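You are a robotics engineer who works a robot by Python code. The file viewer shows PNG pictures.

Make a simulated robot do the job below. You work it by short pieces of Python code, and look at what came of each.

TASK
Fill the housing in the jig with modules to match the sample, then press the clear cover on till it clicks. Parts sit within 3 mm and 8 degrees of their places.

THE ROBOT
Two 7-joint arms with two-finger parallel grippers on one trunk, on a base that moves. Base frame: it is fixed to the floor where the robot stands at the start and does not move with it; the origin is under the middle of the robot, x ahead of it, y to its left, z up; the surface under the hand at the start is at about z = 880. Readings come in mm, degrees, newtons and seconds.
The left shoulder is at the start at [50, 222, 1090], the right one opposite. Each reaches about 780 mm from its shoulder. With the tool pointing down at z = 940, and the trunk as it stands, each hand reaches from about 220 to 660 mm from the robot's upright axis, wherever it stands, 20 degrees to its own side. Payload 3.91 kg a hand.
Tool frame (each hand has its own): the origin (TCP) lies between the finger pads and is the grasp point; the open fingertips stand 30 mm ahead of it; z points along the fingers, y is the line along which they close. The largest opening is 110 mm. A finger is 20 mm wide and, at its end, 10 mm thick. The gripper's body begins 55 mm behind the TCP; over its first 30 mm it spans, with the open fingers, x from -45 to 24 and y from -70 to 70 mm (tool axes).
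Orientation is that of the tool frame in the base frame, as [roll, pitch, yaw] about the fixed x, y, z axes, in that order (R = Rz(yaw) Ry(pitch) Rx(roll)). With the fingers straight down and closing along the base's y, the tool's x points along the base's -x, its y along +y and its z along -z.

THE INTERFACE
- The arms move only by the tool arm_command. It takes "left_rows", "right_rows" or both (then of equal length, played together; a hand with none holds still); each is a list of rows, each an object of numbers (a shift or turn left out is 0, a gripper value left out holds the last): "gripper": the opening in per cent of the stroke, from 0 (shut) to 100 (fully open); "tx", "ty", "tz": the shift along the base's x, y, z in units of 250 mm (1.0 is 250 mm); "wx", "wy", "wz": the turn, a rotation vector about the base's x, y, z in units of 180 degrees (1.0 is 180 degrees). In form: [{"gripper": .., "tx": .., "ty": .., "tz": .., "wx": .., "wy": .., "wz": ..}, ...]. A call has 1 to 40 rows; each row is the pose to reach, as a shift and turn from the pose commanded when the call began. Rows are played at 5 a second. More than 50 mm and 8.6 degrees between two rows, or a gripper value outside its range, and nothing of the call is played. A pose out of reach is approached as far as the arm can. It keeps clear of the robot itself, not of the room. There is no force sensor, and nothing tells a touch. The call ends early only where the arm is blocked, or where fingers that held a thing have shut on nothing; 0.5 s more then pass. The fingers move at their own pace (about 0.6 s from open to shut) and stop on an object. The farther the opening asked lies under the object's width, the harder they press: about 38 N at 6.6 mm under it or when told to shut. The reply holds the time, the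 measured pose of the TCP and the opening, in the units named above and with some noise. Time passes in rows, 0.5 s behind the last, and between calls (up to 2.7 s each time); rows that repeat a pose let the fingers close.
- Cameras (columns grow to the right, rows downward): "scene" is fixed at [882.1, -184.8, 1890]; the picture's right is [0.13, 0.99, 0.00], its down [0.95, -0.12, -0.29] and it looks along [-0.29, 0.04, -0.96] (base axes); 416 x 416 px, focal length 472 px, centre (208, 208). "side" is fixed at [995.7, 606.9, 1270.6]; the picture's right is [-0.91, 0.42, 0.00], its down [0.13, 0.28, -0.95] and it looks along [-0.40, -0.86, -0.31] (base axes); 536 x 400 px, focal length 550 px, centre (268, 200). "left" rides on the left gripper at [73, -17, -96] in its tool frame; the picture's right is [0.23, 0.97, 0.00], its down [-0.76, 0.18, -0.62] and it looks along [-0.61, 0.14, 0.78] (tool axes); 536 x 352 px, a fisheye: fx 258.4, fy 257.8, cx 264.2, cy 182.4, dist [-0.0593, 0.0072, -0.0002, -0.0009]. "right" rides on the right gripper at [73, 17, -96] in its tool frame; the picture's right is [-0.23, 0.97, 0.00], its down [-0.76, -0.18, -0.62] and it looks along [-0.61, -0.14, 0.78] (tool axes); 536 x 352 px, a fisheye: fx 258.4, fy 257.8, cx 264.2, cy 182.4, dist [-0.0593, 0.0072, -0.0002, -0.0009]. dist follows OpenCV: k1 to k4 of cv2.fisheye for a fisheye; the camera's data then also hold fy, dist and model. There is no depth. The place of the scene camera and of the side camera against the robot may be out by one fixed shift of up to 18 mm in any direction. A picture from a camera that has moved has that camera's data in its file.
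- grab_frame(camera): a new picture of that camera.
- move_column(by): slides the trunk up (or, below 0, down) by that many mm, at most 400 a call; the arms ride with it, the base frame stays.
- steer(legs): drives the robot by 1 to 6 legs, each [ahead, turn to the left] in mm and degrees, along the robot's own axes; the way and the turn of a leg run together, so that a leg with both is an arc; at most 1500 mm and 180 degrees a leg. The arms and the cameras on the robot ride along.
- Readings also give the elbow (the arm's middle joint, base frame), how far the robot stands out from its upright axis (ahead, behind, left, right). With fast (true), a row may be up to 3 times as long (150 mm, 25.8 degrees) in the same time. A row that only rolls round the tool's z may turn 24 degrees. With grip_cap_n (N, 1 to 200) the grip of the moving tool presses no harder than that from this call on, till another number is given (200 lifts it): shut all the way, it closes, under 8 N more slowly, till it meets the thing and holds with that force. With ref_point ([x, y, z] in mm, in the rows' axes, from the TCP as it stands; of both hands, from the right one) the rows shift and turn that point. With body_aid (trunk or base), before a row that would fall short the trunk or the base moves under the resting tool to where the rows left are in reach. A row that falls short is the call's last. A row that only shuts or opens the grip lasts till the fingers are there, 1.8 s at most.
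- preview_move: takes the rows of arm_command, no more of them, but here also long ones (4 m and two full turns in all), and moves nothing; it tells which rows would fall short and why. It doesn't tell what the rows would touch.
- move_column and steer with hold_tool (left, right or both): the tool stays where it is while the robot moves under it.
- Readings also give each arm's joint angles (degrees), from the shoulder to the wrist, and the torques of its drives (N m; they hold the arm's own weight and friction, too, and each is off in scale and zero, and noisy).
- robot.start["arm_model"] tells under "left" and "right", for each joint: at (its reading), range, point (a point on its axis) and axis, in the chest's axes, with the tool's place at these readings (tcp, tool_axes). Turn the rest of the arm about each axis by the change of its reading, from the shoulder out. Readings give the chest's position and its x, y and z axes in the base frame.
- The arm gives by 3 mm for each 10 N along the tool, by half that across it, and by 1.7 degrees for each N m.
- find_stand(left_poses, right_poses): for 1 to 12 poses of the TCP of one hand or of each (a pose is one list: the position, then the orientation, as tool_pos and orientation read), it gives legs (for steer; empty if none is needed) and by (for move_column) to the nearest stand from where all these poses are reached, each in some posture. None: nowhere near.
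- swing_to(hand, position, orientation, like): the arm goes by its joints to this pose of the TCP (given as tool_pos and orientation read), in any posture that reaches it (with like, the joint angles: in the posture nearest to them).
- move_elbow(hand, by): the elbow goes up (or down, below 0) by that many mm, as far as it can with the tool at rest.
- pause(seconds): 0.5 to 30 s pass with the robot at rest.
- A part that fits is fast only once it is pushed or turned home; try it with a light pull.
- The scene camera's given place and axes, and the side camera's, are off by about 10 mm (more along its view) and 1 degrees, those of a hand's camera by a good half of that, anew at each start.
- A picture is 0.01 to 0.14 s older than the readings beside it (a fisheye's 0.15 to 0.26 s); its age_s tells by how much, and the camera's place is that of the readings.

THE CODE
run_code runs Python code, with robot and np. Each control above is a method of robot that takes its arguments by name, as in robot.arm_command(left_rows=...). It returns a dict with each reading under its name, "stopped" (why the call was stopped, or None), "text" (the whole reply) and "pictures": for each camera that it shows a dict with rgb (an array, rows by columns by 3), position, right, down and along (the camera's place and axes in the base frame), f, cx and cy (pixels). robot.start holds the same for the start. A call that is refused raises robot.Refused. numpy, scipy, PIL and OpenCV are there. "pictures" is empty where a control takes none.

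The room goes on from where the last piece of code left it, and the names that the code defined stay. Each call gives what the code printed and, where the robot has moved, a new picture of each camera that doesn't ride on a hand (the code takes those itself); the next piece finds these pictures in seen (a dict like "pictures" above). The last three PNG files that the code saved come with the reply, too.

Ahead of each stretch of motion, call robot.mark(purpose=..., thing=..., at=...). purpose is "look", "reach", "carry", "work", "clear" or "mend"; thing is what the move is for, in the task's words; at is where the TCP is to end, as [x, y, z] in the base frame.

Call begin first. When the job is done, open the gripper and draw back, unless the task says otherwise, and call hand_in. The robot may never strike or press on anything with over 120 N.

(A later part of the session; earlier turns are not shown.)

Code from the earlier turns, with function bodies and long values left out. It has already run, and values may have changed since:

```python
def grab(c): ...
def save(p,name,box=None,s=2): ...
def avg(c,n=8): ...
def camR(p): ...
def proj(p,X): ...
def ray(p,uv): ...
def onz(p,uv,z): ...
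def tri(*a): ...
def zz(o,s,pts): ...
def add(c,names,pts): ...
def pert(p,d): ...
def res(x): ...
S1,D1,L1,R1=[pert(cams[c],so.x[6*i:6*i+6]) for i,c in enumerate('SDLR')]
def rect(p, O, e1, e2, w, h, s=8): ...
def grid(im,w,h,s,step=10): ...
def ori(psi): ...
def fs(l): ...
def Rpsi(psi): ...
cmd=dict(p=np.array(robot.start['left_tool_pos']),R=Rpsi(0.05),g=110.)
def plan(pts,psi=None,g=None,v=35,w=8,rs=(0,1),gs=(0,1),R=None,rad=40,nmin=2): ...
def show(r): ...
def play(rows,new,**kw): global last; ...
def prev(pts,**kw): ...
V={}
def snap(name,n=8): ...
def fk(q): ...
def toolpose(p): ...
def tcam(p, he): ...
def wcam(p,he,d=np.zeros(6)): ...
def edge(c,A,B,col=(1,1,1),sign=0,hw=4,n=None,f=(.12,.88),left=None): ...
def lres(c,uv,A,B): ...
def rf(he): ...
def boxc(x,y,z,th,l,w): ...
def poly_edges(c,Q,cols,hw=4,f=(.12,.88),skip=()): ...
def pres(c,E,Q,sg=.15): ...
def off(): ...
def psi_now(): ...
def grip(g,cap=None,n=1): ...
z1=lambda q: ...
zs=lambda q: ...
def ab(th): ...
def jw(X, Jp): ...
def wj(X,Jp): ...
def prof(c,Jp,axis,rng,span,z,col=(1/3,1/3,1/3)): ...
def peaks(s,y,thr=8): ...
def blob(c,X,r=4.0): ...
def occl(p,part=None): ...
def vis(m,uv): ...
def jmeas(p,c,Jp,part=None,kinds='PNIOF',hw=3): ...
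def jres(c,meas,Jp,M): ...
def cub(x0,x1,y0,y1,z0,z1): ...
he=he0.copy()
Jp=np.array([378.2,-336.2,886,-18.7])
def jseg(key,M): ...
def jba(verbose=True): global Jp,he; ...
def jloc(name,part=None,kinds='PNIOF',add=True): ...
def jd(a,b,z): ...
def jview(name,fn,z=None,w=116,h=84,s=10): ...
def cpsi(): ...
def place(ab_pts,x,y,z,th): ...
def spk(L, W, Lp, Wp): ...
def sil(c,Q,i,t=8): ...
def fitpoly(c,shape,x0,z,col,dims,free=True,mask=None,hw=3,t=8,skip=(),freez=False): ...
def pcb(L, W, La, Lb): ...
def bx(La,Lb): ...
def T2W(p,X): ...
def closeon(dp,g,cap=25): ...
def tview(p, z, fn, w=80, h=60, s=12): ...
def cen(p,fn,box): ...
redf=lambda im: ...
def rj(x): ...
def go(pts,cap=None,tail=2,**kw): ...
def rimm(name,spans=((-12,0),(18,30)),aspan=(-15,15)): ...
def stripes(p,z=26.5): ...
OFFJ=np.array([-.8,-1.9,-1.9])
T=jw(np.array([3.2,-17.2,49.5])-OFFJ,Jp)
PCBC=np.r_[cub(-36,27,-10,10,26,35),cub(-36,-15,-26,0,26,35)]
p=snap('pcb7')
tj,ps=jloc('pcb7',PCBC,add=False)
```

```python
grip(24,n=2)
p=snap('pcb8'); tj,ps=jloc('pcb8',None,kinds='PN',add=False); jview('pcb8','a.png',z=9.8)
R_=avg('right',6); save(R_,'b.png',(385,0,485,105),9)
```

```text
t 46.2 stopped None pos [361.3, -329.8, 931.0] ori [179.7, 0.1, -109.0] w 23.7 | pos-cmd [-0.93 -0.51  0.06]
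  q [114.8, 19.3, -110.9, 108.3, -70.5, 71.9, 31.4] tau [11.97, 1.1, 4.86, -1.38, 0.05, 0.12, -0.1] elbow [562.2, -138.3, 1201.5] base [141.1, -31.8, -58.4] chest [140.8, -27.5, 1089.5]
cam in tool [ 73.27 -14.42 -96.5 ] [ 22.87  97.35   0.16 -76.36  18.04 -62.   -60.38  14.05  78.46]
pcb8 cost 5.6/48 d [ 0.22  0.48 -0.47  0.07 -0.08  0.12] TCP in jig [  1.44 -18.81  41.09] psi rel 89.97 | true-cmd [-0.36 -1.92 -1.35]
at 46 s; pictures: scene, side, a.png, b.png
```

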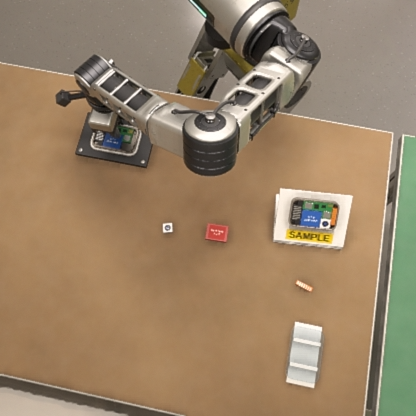

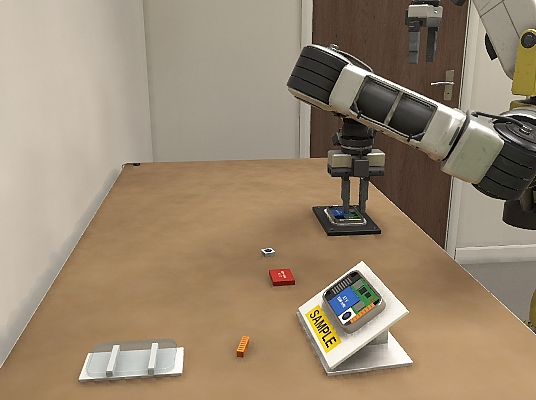

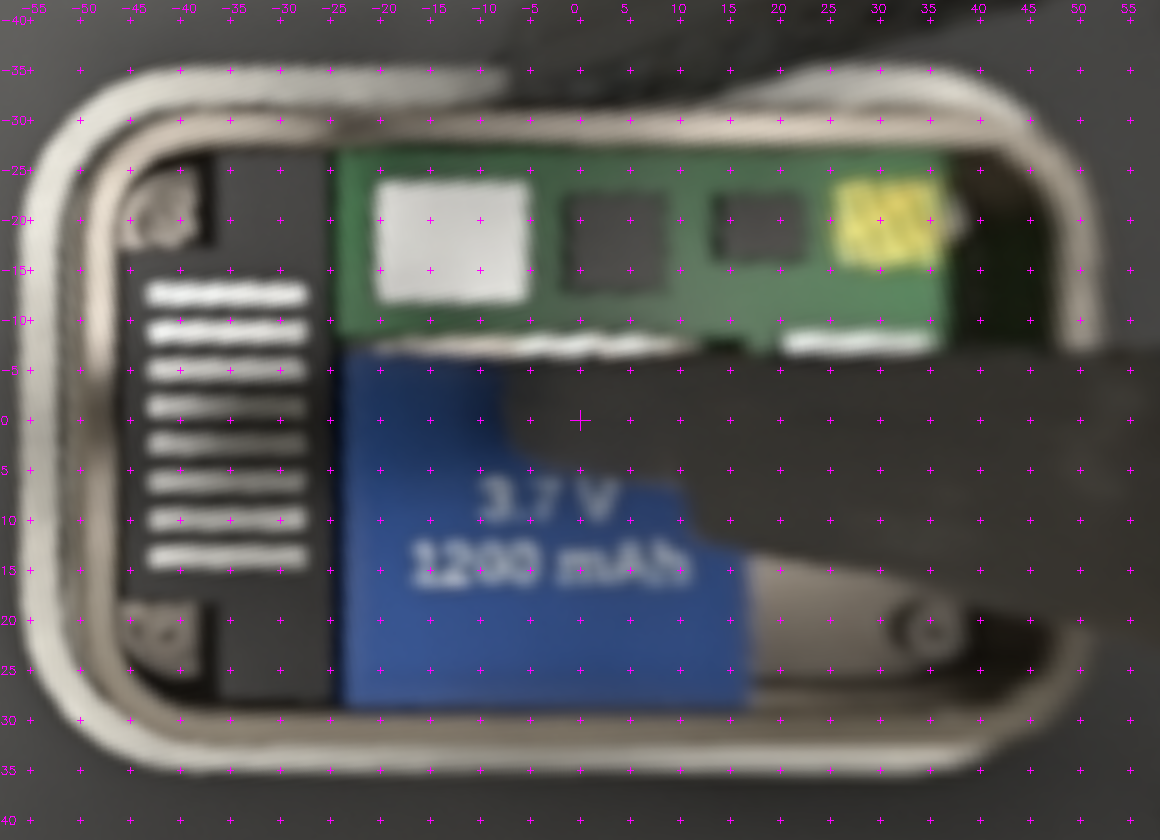

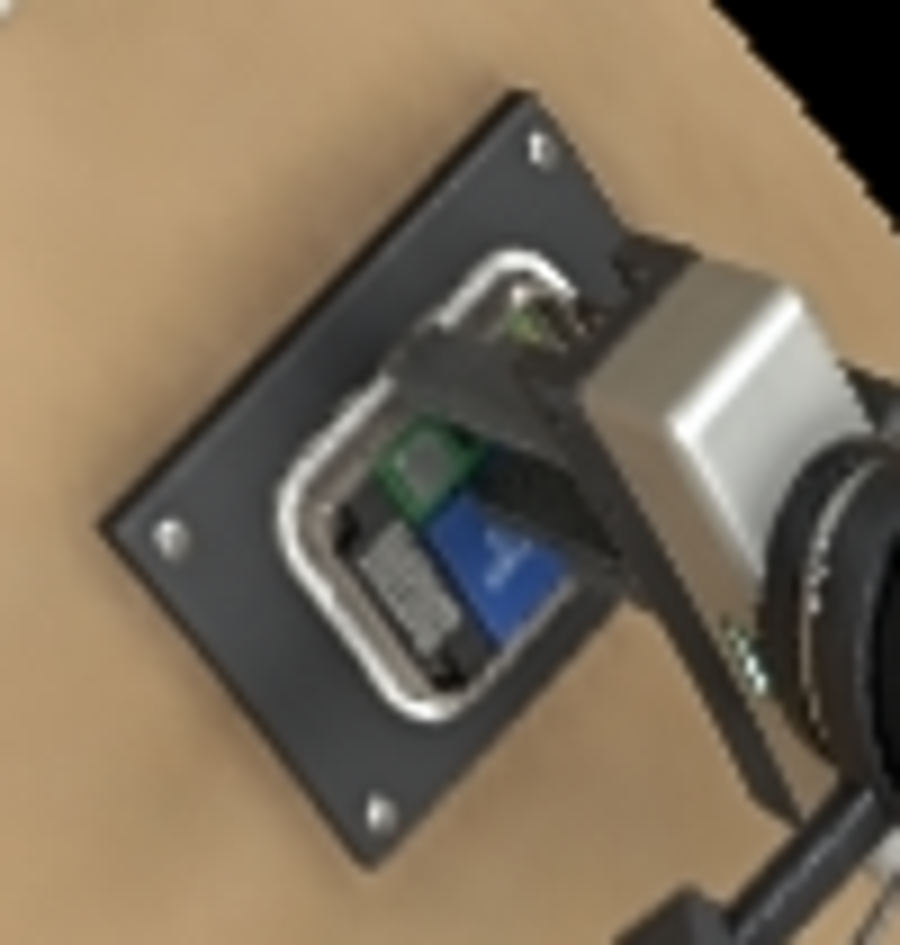

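```python
c=wcam(V['spk1'],he,np.array([0,0,4,0,0,0.]))
save(grid(rect(c,[604,-241,887],*ab(0),50,50,10),50,50,10,5),'c.png',s=1)
tg=np.array([605.3,-241,0])
robot.mark(purpose='reach',thing='camera module',at=[604,-241,913.5])
go([jd(0,0,42),tg+[0,0,972],tg+[0,0,932]],psi=87-cpsi(),g=36,gs=(.15,.7),v=40,rad=28,rs=(.1,.9))
p=snap('cam1'); c=wcam(p,he); print(p['tp'][0])
save(p,'a.png',(150,70,380,230),5)
save(grid(rect(c,[604,-241,887],*ab(-3),50,50,14),50,50,14,5),'b.png',s=1)
```

```text
t 48.9 stopped None pos [604.2, -240.7, 931.7] ori [179.9, -0.2, -93.2] w 36.2 | pos-cmd [-1.1  0.3 -0.3]
  q [120.0, 58.9, -121.8, 107.4, -77.2, 80.3, 8.9] tau [9.97, -3.11, 4.66, -0.47, -0.01, -0.08, -0.06] elbow [645.8, 43.0, 1162.7] base [141.2, -31.8, -58.4] chest [140.8, -27.6, 1089.2]
cam in tool [ 72.33 -16.28 -96.38] [ 22.77  97.37   0.19 -76.1   17.92 -62.35 -60.74  14.05  78.18]
[ 603.91 -240.09  930.86]
at 49 s; pictures: scene, side, c.png, a.png, b.png
```

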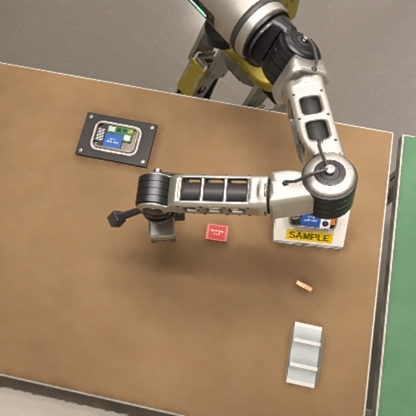

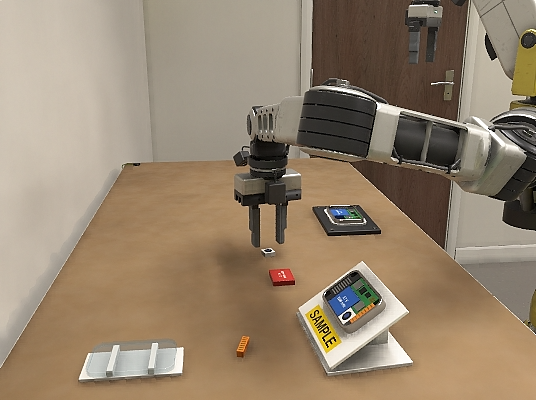

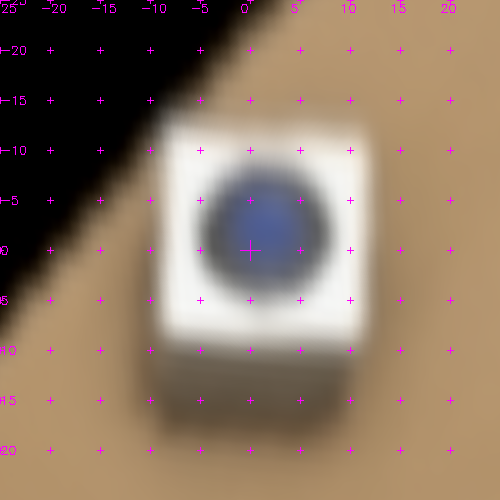

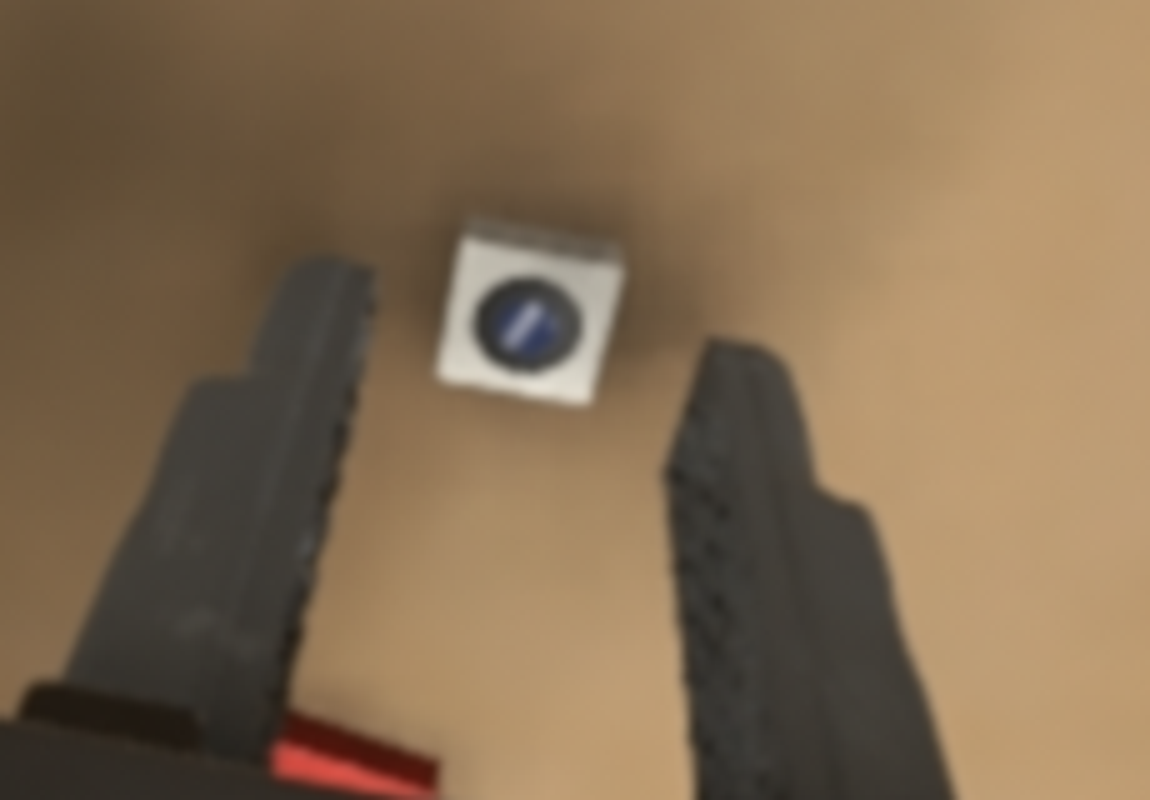

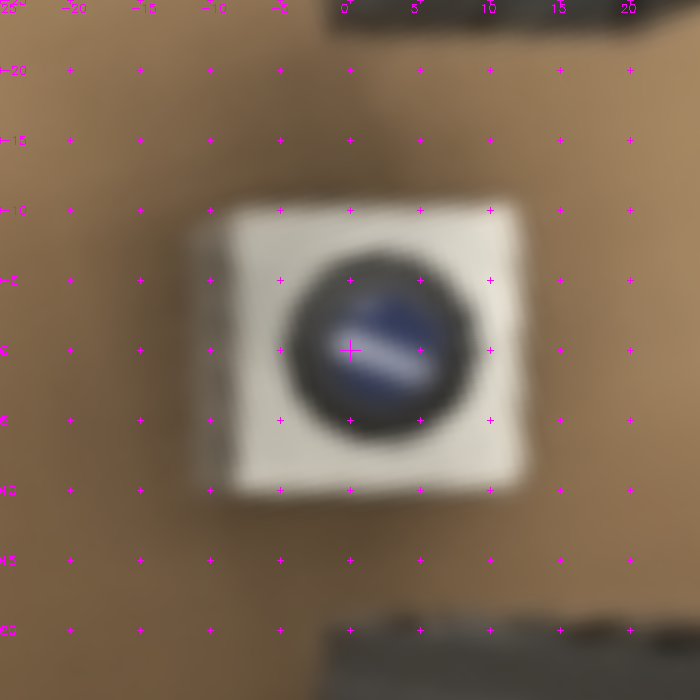

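```python
xc=fitpoly(c,bx,[604,-239,-2],886.5,(0,0,1),[20.4,20.4],t=0,hw=3)
o=p['tp'][0]-cmd['p']; o[2]=0
tg=np.array([xc[0],xc[1],913.3])-o
go([tg+[0,0,10],tg],g=29,v=10,psi=xc[2]+90-cpsi(),rs=(0,.7),tail=1)
closeon([0,0,0],10,25)
p=snap('cam2'); tview(p,26.7,'a.png',60,50,14)
D=avg('side',6); save(D,'b.png',(238,212,298,272),12)
ct=tcam(p,he); print(peaks(*prof(ct,[0,0,0,0],'b',(-18,18),(7,8.5),26.7,(0,0,1)),8),peaks(*prof(ct,[0,0,0,0],'b',(-18,18),(-1,1),26.7,(0,0,1)),8))
```

```text
fit [ 603.99 -238.67   -2.17   20.27   20.32  886.5 ] rms 0.04 [4, 4, 4, 4]
t 49.7 stopped None pos [604.6, -241.3, 913.9] ori [180.0, -0.2, -92.3] w 29.5 | pos-cmd [-0.78 -1.73  0.6 ]
  q [117.8, 58.9, -122.5, 107.7, -79.0, 78.0, 10.2] tau [10.12, -3.21, 4.56, -0.01, 0.01, 0.02, -0.05] elbow [645.8, 41.7, 1156.7] base [141.2, -31.8, -58.4] chest [140.9, -27.5, 1089.2]
t 50.6 stopped None pos [604.6, -241.1, 913.6] ori [180.0, -0.2, -92.3] w 18.8 | pos-cmd [-0.78 -1.53  0.3 ]
  q [117.8, 58.9, -122.5, 107.7, -79.0, 78.0, 10.2] tau [10.62, -3.51, 5.2, -0.44, 0.07, 0.0, -0.02] elbow [645.8, 41.7, 1156.7] base [141.2, -31.8, -58.4] chest [140.9, -27.5, 1089.2]
cam in tool [ 71.57 -15.57 -95.85] [ 22.71  97.39   0.24 -76.17  17.92 -62.26 -60.68  13.96  78.25]
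[(-12.25, 27), (-6.0, -14), (8.45, -13), (11.8, -13)] [(-12.05, 33), (-9.05, -50), (-3.35, 12), (-2.7, 12), (1.35, -33), (4.7, 46), (8.35, -23), (11.9, -19)]
at 51 s; pictures: scene, side, a.png, b.png
```

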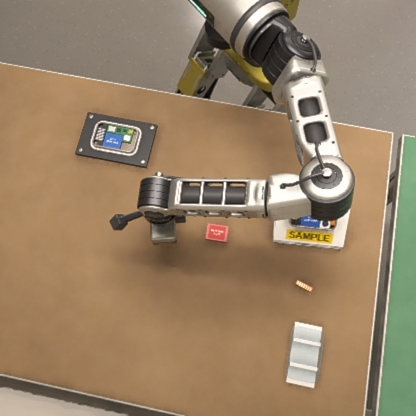

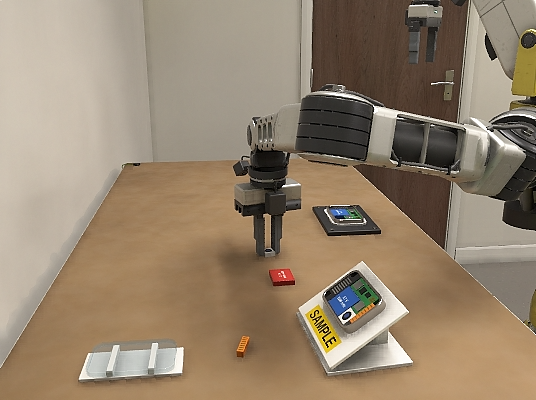

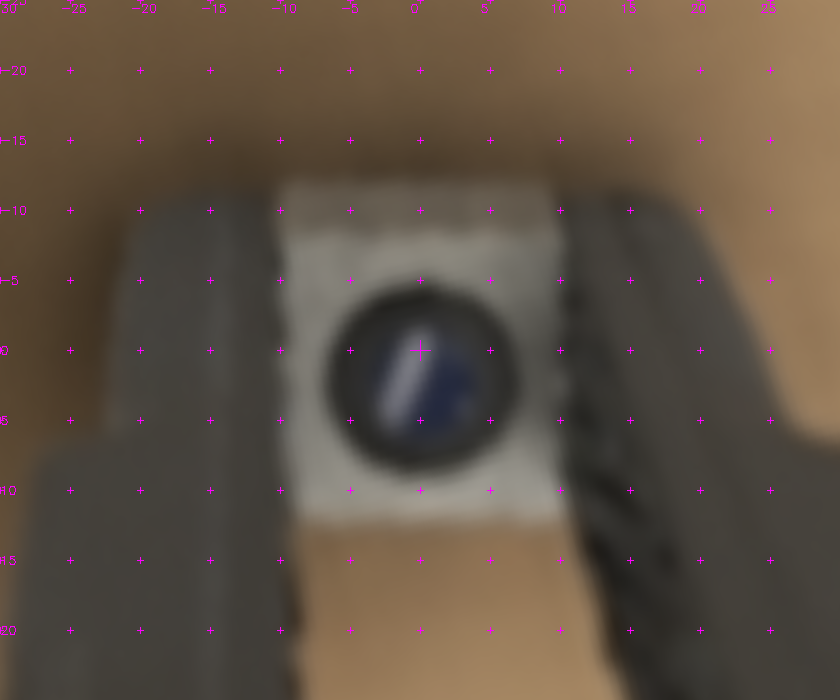

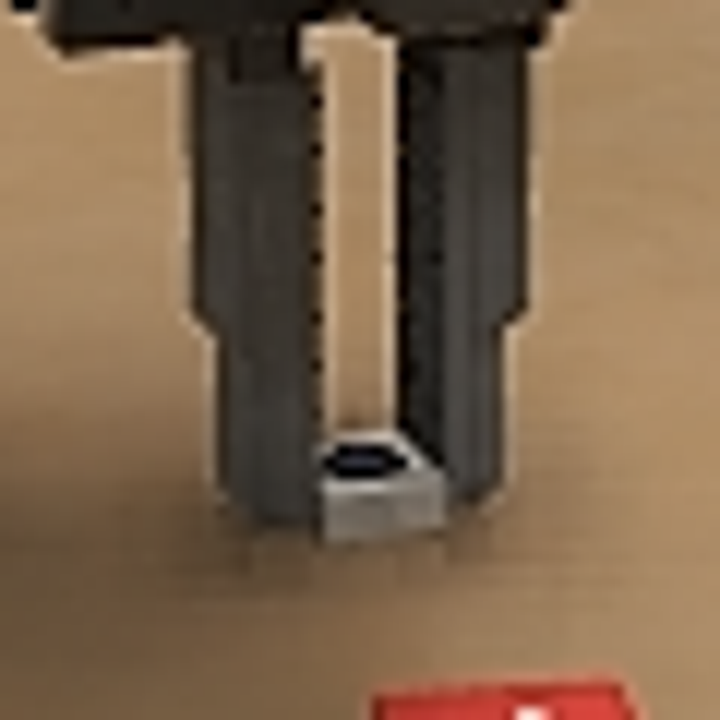

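```python
OFFJ=np.array([0.3,-1.9,-.7])
T=jw(np.array([26.3,18.1,50])-OFFJ,Jp)
robot.mark(purpose='carry',thing='camera module',at=[float(T[0]),float(T[1]),931])
go([jd(0,0,50),T+[0,0,28],T],psi=Jp[3]+90-.15-cpsi(),v=36,rad=25,rs=(.1,.9))
p=snap('cam3'); CAMC=cub(-13,9,-10,10,26,35)
jloc('cam3',CAMC); jview('cam3','a.png',z=9.8); tview(p,26.7,'b.png',70,90,10); rimm('cam3',((-21,-16),(10,15),(18,22)),(15,22))
```

```text
t 53.6 stopped None pos [404.6, -319.5, 939.0] ori [-179.8, 0.1, -108.8] w 18.8 | pos-cmd [-0.36 -1.23 -0.2 ]
  q [116.0, 26.8, -112.2, 110.0, -70.9, 73.8, 25.9] tau [12.24, -0.35, 4.64, -0.82, 0.11, 0.09, -0.04] elbow [586.4, -105.9, 1203.3] base [141.2, -31.8, -58.4] chest [140.8, -27.6, 1089.8]
cam in tool [ 72.12 -15.44 -97.07] [ 22.4   97.46  -0.18 -76.11  17.38 -62.5  -60.88  14.13  78.06]
cam3 cost 7.6/50 d [-0.22 -0.05 -1.27  0.18 -0.01  0.08] TCP in jig [25.38 19.08 48.81] psi rel 89.99 | true-cmd [-0.62 -0.92 -1.89]
 b (-21, -16) [(-33.25, 73), (-31.35, -6), (-30.15, 14), (-27.75, -86), (-25.95, 40), (-23.65, 53), (-11.75, -58), (-8.0, -56), (-6.45, 58), (-3.95, -15), (11.95, 16), (13.6, -7), (14.95, 7), (16.45, -19), (25.85, 10), (27.6, -10), (29.05, 46), (31.75, -58), (33.2, 46), (36.6, -63)]
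 b (10, 15) [(-33.3, 69), (-30.1, 10), (-27.75, -91), (-25.95, 30), (-22.4, -9), (-15.1, 15), (-8.0, -43), (-6.4, 43), (-3.85, -9), (28.5, 12), (30.1, -8), (31.45, 11), (33.4, 16), (36.65, -44)]
 b (18, 22) [(-33.25, 57), (-30.1, 16), (-27.65, -83), (-25.8, 25), (-22.55, -14), (-15.05, 18), (-8.55, 45), (-2.05, -35), (1.95, -13), (4.3, -15), (7.8, 20), (28.95, -17), (33.2, 10), (36.7, -14)]
 a [(-59.05, 45), (-55.0, 86), (-51.55, -75), (-50.05, 80), (-47.2, -91), (-45.8, 39), (-37.3, -46), (-25.8, -28), (-24.25, 58), (-21.95, -13), (-17.45, 9), (-15.7, -5), (-14.5, 4), (-12.7, -8), (-5.3, -8), (-3.3, 7), (3.5, -5), (7.2, -4), (9.75, -8), (15.95, -22), (18.65, 35), (23.1, 21), (26.9, -35), (30.55, 14), (38.7, -11), (41.65, 39), (44.7, -34), (46.65, 73), (49.85, -73)]
at 54 s; pictures: scene, side, a.png, b.png
```

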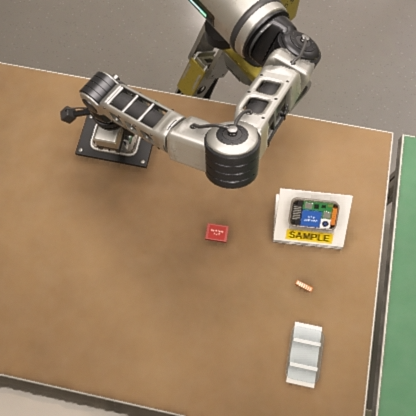

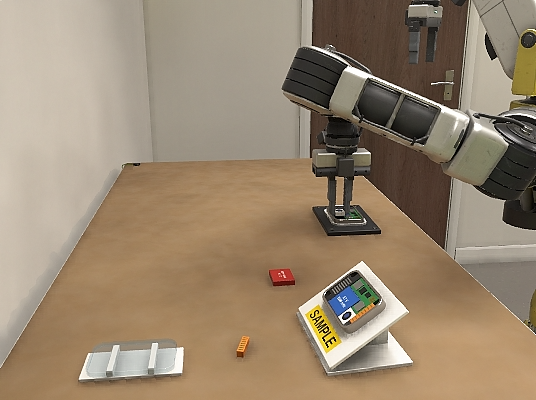

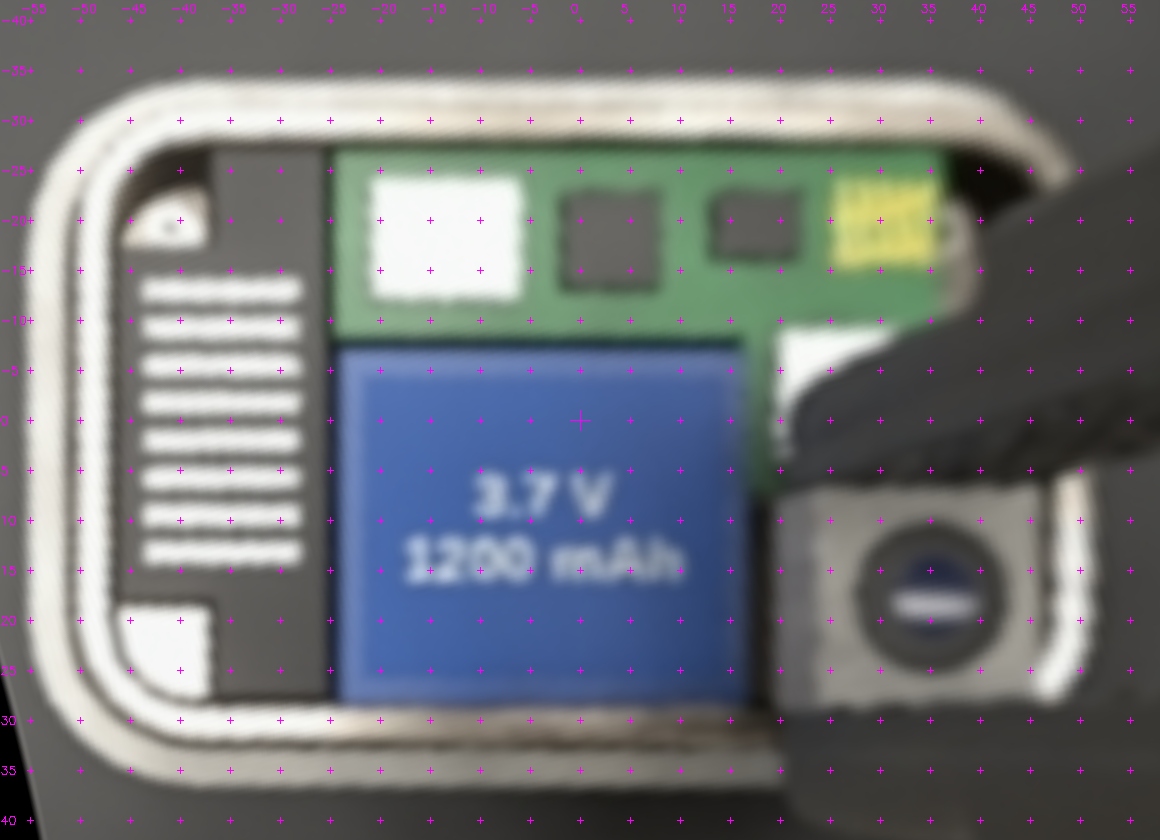

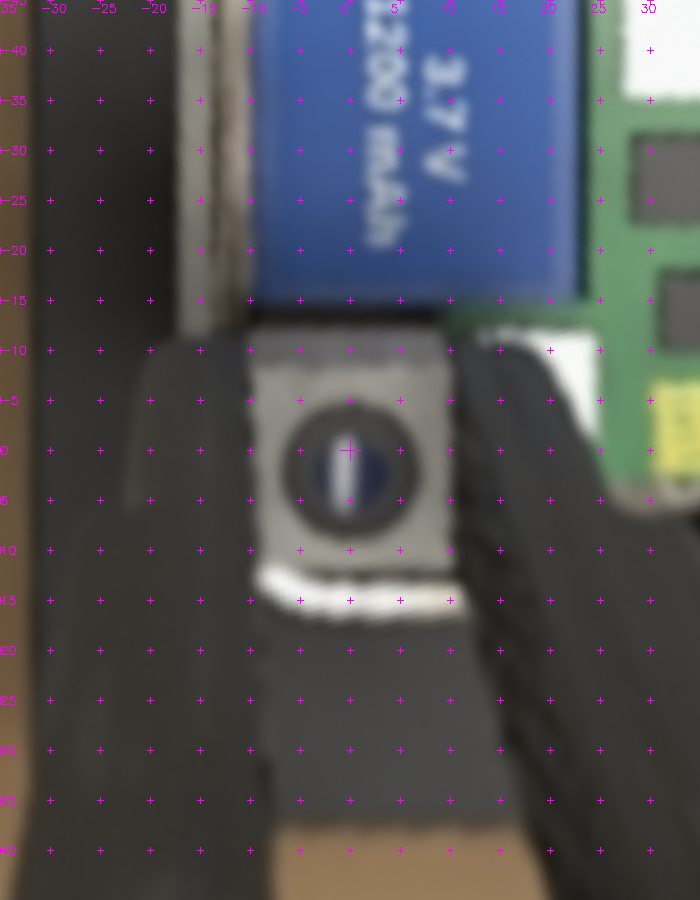

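```python
c=wcam(p,he,p['d']); print(peaks(*prof(c,Jp,'b',(0,14),(17.3,19),9.8,(-.5,1,-.5)),2),peaks(*prof(c,Jp,'b',(0,14),(17.3,19),9.8,(0,1,0)),2))
go([jd(.7,-1.0,-1.5)],v=1.5)
p=snap('cam4'); tj,ps=jloc('cam4',CAMC); rimm('cam4',((-21,-16),(5,15)),(15,22))
if abs(tj[1]-18.1)<.4 and 25.4<tj[0]<27:
    go([jd(0,0,42.0-tj[2])],v=2)
    p=snap('cam5'); tj,ps=jloc('cam5',CAMC); jview('cam5','a.png',z=9.8); tview(p,26.7,'b.png',70,90,10)
```

```text
[(7.45, -6)] [(1.25, -7), (4.15, -5), (7.1, -13), (13.1, 2)]
t 54.5 stopped None pos [402.4, -319.3, 937.9] ori [-179.8, 0.1, -108.8] w 18.8 | pos-cmd [-1.84 -2.02  0.2 ]
  q [115.9, 26.7, -112.2, 110.3, -71.1, 73.6, 26.2] tau [12.02, -0.67, 4.69, -0.84, 0.1, 0.07, -0.06] elbow [586.9, -109.0, 1203.7] base [141.2, -31.8, -58.4] chest [140.9, -27.5, 1089.8]
cam in tool [ 72.15 -16.29 -95.57] [ 22.51  97.43  -0.24 -76.24  17.46 -62.31 -60.67  14.21  78.21]
cam4 cost 11.0/57 d [ 0.04  0.43 -0.69  0.18 -0.09  0.06] TCP in jig [25.26 17.4  47.44] psi rel 90.01 | true-cmd [-1.44 -1.6  -1.76]
 b (-21, -16) [(-33.25, 73), (-30.2, 16), (-27.75, -89), (-26.0, 42), (-23.65, 53), (-11.7, -61), (-8.0, -57), (-6.5, 57), (-4.05, -14), (12.05, 16), (13.6, -8), (14.95, 9), (16.4, -19), (25.85, 8), (27.75, -17), (29.15, 47), (31.75, -47), (33.15, 34), (36.5, -56)]
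 b (5, 15) [(-33.35, 70), (-30.2, 15), (-27.8, -94), (-26.0, 32), (-22.65, -10), (-15.1, 8), (-12.05, 7), (-8.05, -44), (-6.5, 45), (-4.05, -10), (12.8, 12), (16.25, -13), (27.45, -7), (28.95, 11), (32.0, -9), (33.25, 24), (36.55, -43)]
 a [(-58.65, 47), (-54.95, 87), (-51.45, -77), (-50.0, 83), (-47.1, -91), (-45.65, 38), (-37.2, -52), (-35.75, 4), (-25.75, -28), (-24.1, 57), (-21.85, -12), (-17.55, 8), (-15.6, -4), (-12.5, -6), (-8.75, -4), (-5.2, -9), (-3.35, 6), (3.55, -5), (7.0, -5), (9.85, -8), (15.9, -23), (17.95, 34), (22.3, 23), (26.05, -30), (29.7, 13), (37.2, -10), (40.5, 37), (44.1, -52), (46.35, 83), (50.0, -77)]
at 55 s; pictures: scene, side
```

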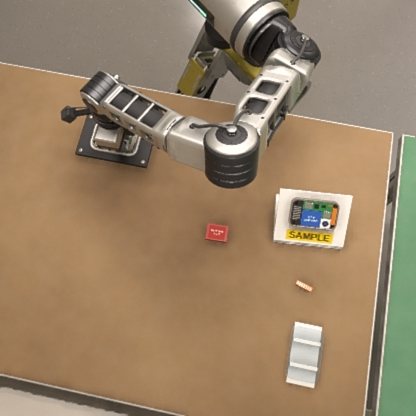

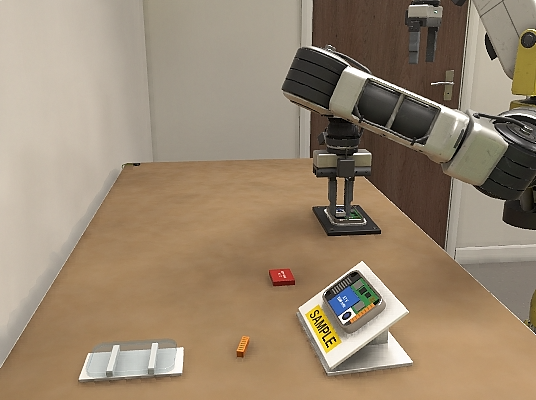

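```python
go([jd(.8,.5,-1),jd(.8,.5,-3.8)],v=1.5,rad=.3)
p=snap('cam5'); tj,ps=jloc('cam5',CAMC); jview('cam5','a.png',z=9.8); tview(p,26.7,'b.png',70,90,10)
```

```text
t 56.2 stopped None pos [403.0, -318.3, 934.1] ori [-179.8, 0.1, -108.8] w 18.8 | pos-cmd [-1.97 -1.61  0.2 ]
  q [115.5, 26.8, -112.5, 110.5, -71.7, 73.3, 26.3] tau [12.25, 0.33, 4.64, -1.22, 0.08, 0.04, -0.06] elbow [589.1, -111.3, 1201.8] base [141.2, -31.8, -58.4] chest [140.9, -27.5, 1089.8]
cam in tool [ 72.33 -16.99 -96.27] [ 22.67  97.4   -0.24 -76.18  17.58 -62.35 -60.68  14.32  78.19]
cam5 cost 10.7/55 d [ 0.31  0.78 -1.52  0.16  0.01  0.03] TCP in jig [26.73 18.07 43.19] psi rel 90.03 | true-cmd [-0.77 -1.43 -2.21]
at 56 s; pictures: scene, side, a.png, b.png
```

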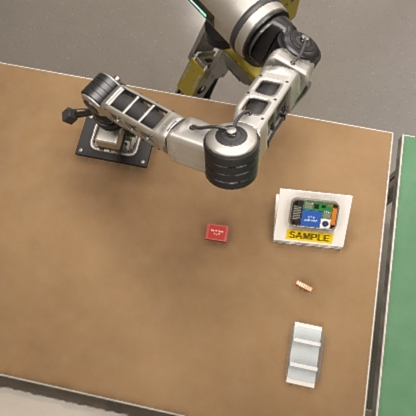

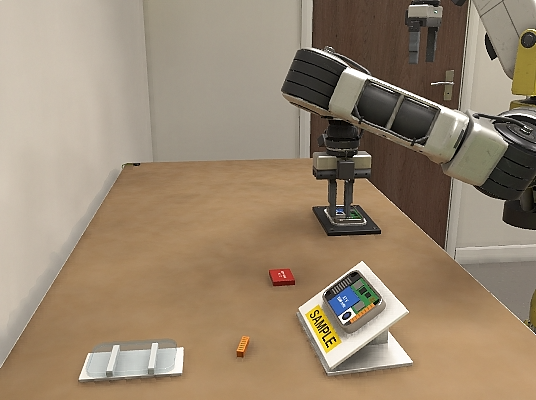

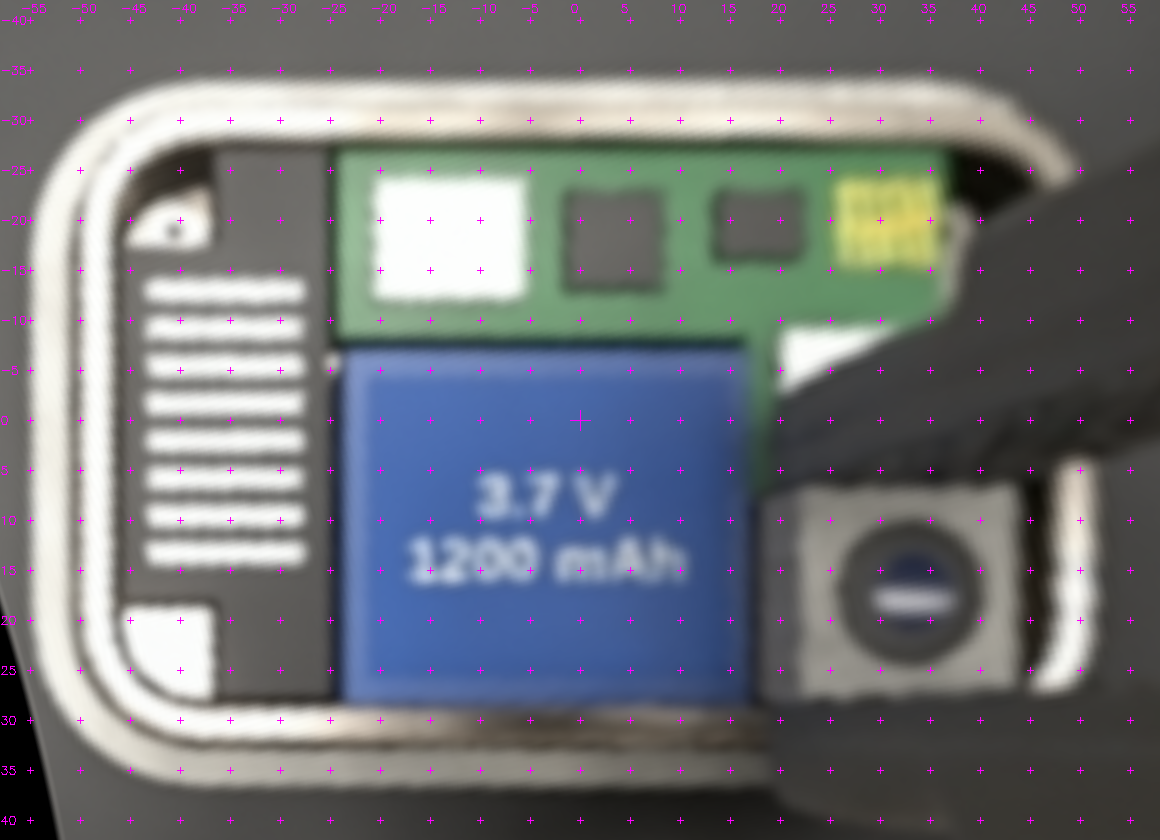

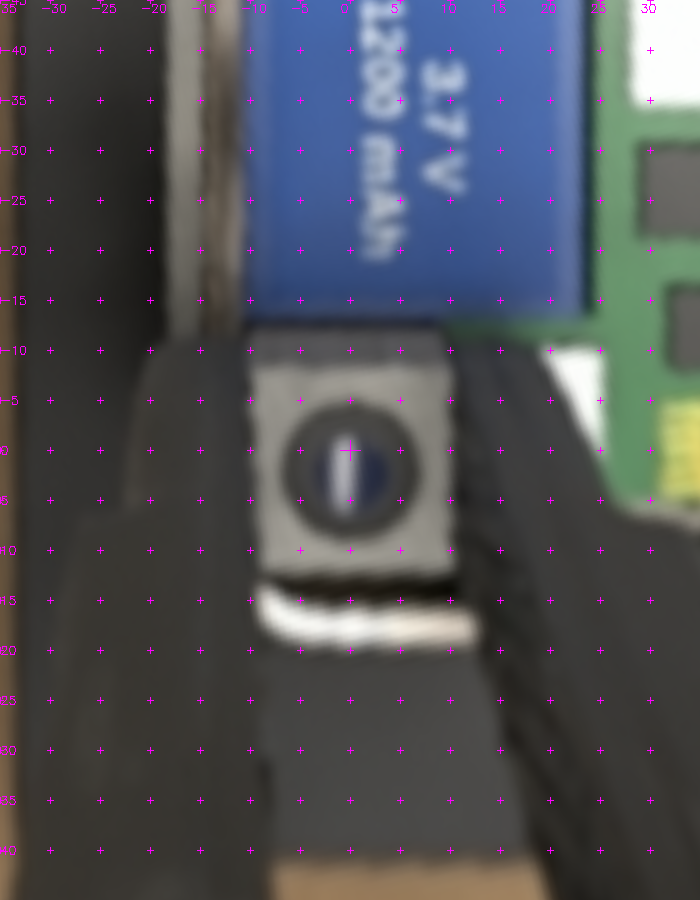

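```python
go([jd(0,0,-1.2),jd(-2.3,0,-1.2)],v=1.5,rad=.4)
p=snap('cam6'); tj,ps=jloc('cam6',CAMC); jview('cam6','a.png',z=9.8)
```

```text
t 57.5 stopped None pos [402.2, -319.8, 932.3] ori [-179.8, 0.1, -108.8] w 18.8 | pos-cmd [-2.03 -0.93 -0.4 ]
  q [115.4, 26.6, -112.5, 110.4, -71.7, 73.1, 26.4] tau [12.32, -0.01, 5.05, -0.94, 0.1, 0.11, -0.04] elbow [585.9, -109.0, 1198.9] base [141.2, -31.8, -58.4] chest [140.9, -27.5, 1089.8]
cam in tool [ 70.28 -16.5  -95.87] [ 22.65  97.4   -0.32 -76.2   17.51 -62.35 -60.67  14.36  78.18]
cam6 cost 8.1/50 d [ 0.06 -0.   -0.49  0.2  -0.01  0.03] TCP in jig [25.25 17.54 42.21] psi rel 90.02 | true-cmd [ 0.05 -1.96 -1.99]
at 58 s; pictures: scene, side, a.png
```

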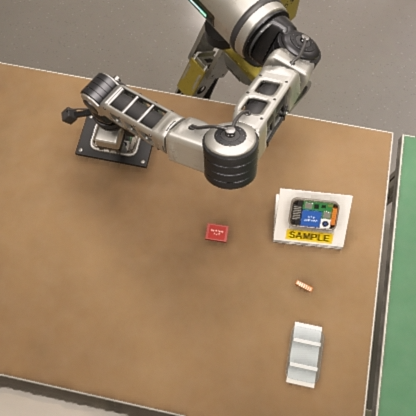

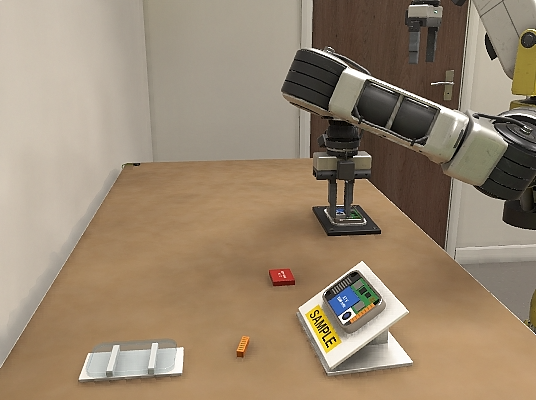

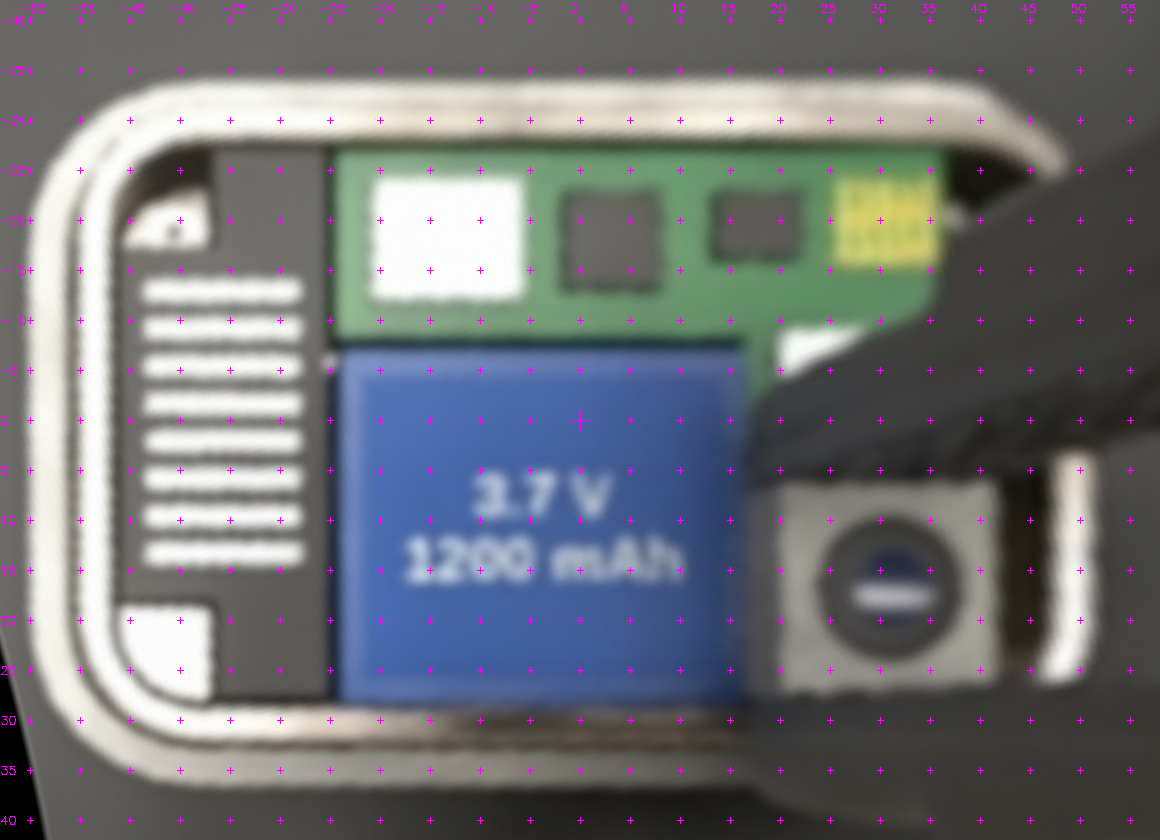

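```python
go([jd(-1.2,.3,-.2)],v=1.5)
p=snap('cam7'); tj,ps=jloc('cam7',CAMC,add=False)
if tj[0]<24.6:
    grip(24.5,n=2)
    p=snap('cam8'); tj,ps=jloc('cam8',None,add=False); jview('cam8','a.png',z=9.8)
else: jview('cam7','a.png',z=9.8)
```

```text
t 58.4 stopped None pos [402.2, -320.2, 931.9] ori [-179.8, 0.1, -108.8] w 18.8 | pos-cmd [-1.93 -0.1  -0.6 ]
  q [115.2, 26.2, -112.5, 109.9, -71.7, 73.2, 26.2] tau [12.11, -0.52, 4.25, -1.1, -0.01, -0.11, -0.1] elbow [582.9, -110.8, 1198.5] base [141.2, -31.8, -58.4] chest [140.9, -27.5, 1089.8]
cam in tool [ 72.68 -17.53 -96.47] [ 22.54  97.42  -0.38 -76.23  17.4  -62.34 -60.66  14.34  78.19]
cam7 cost 8.4/50 d [-0.41  0.01 -0.47  0.2  -0.02  0.07] TCP in jig [23.53 17.75 42.13] psi rel 90.03 | true-cmd [-0.47 -2.05 -1.87]
t 59.4 stopped None pos [402.2, -320.2, 931.8] ori [-179.8, 0.1, -108.8] w 24.7 | pos-cmd [-1.93 -0.1  -0.7 ]
  q [115.2, 26.2, -112.5, 109.9, -71.7, 73.2, 26.3] tau [12.35, -0.24, 4.62, -0.85, 0.02, 0.02, -0.06] elbow [582.9, -110.8, 1198.5] base [141.2, -31.8, -58.4] chest [140.9, -27.5, 1089.8]
cam in tool [ 72.68 -17.53 -96.57] [ 22.53  97.43  -0.37 -76.23  17.39 -62.34 -60.67  14.33  78.19]
cam8 cost 10.1/53 d [-0.44  0.05 -0.39  0.21 -0.03  0.06] TCP in jig [23.56 17.71 42.16] psi rel 90.02 | true-cmd [-0.44 -2.09 -1.84]
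at 59 s; pictures: scene, side, a.png
```

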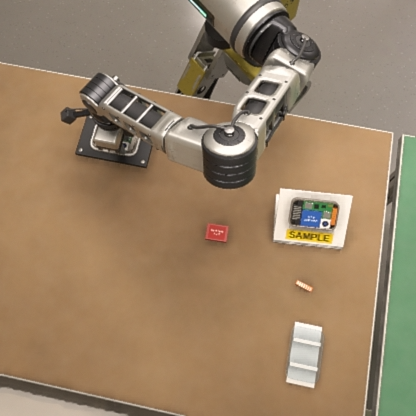

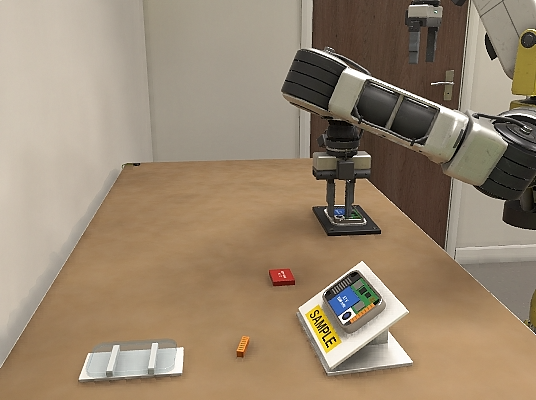

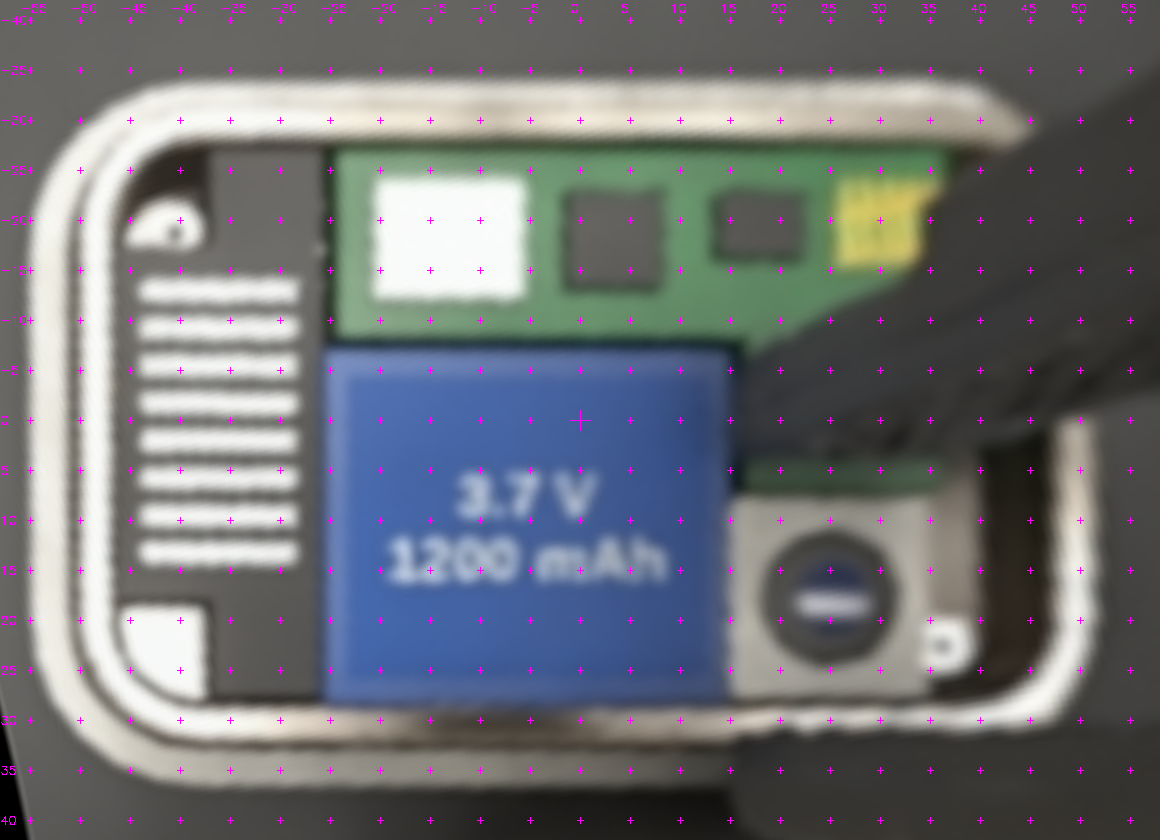

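```python
tg=np.array([768.7,31.5,0])
robot.mark(purpose='reach',thing='orange connector module',at=[767,32,913.5])
kw=dict(psi=55-cpsi(),g=26,gs=(.15,.7),v=40,rad=28,rs=(.1,.9))
pts=[jd(0,0,45),tg+[0,0,978],tg+[0,0,932]]
prev(pts,**kw)
go(pts,**kw)
p=snap('or1'); c=wcam(p,he); print(p['tp'][0])
save(p,'a.png')
save(grid(rect(c,[767,32,887],*ab(55),50,60,14),50,60,14,5),'b.png',s=1)
```

```text
17 every row is in reach
t 63.3 stopped None pos [766.8, 32.4, 929.0] ori [-179.8, -0.1, -125.1] w 24.7 | pos-cmd [-1.9  0.9 -3. ]
  q [119.2, 106.2, -105.5, 99.0, -95.9, 103.4, -73.2] tau [3.28, -6.47, 5.62, 1.62, 0.02, 0.01, -0.02] elbow [575.3, 243.0, 1055.2] base [141.2, -31.8, -58.4] chest [139.3, -28.6, 1090.9]
cam in tool [ 73.03 -15.98 -98.32] [ 22.71  97.39   0.03 -76.2   17.79 -62.26 -60.64  14.11  78.25]
[766.49  32.84 929.09]
at 63 s; pictures: scene, side, a.png, b.png
```

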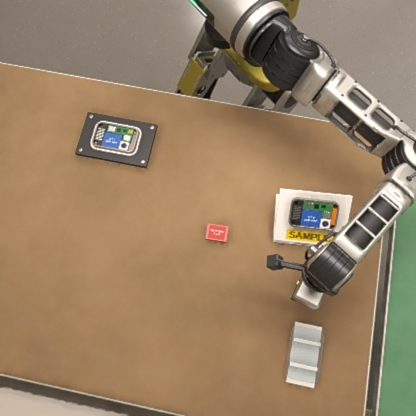

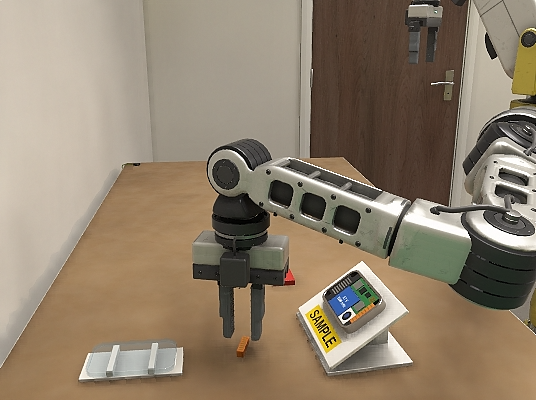

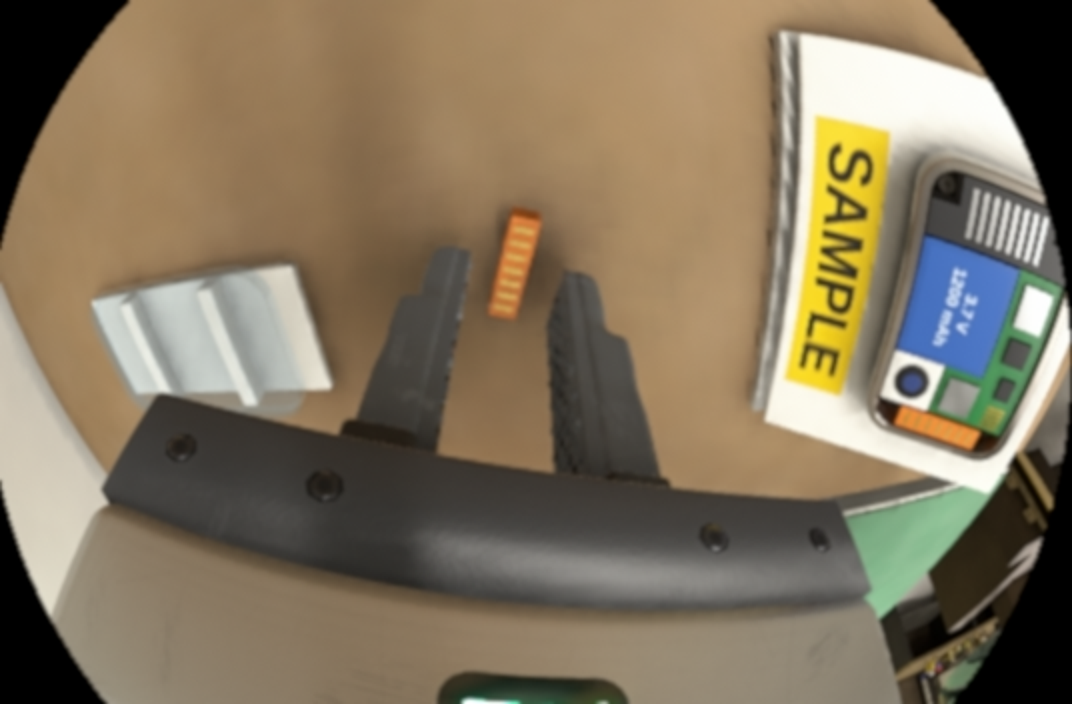

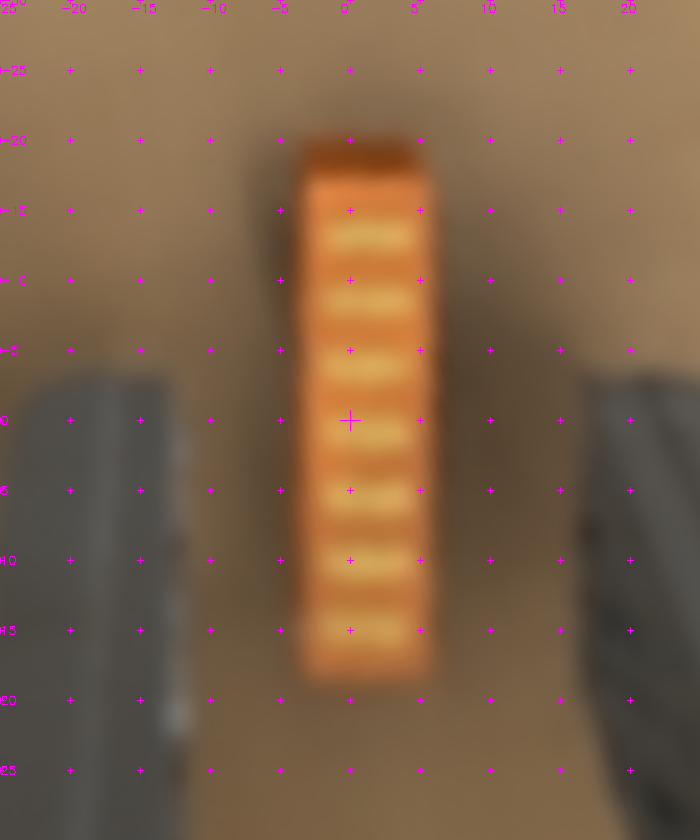

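```python
c0=jw([1.1,.5,0],[767,32,887,55])
xo=fitpoly(c,bx,[c0[0],c0[1],55],887,(1,0,0),[9.3,36],t=0,hw=2.5)
D=avg('side',6); save(D,'b.png',(208,305,278,370),14)
print((proj(D1,T2W(p,[(-9.5,-16,30),(-9.5,16,30)]))-[208,305])*14)
print((proj(D1,place(bx(*xo[3:5]),xo[0],xo[1],879,xo[2]))-[208,305])*14,(proj(D1,[767,32,878])-proj(D1,[767,32,879]))*14)
save(p,'a.png',(420,60,536,245),6)
```

```text
fit [766.28  33.13  54.79   9.14  35.77 887.  ] rms 0.09 [7, 2, 7, 2]
[[323.29 489.13]
 [670.44 523.47]]
[[532.83 759.11]
 [613.57 545.9 ]
 [518.63 536.65]
 [433.44 748.94]] [0.13 9.51]
at 63 s; pictures: b.png, a.png
```

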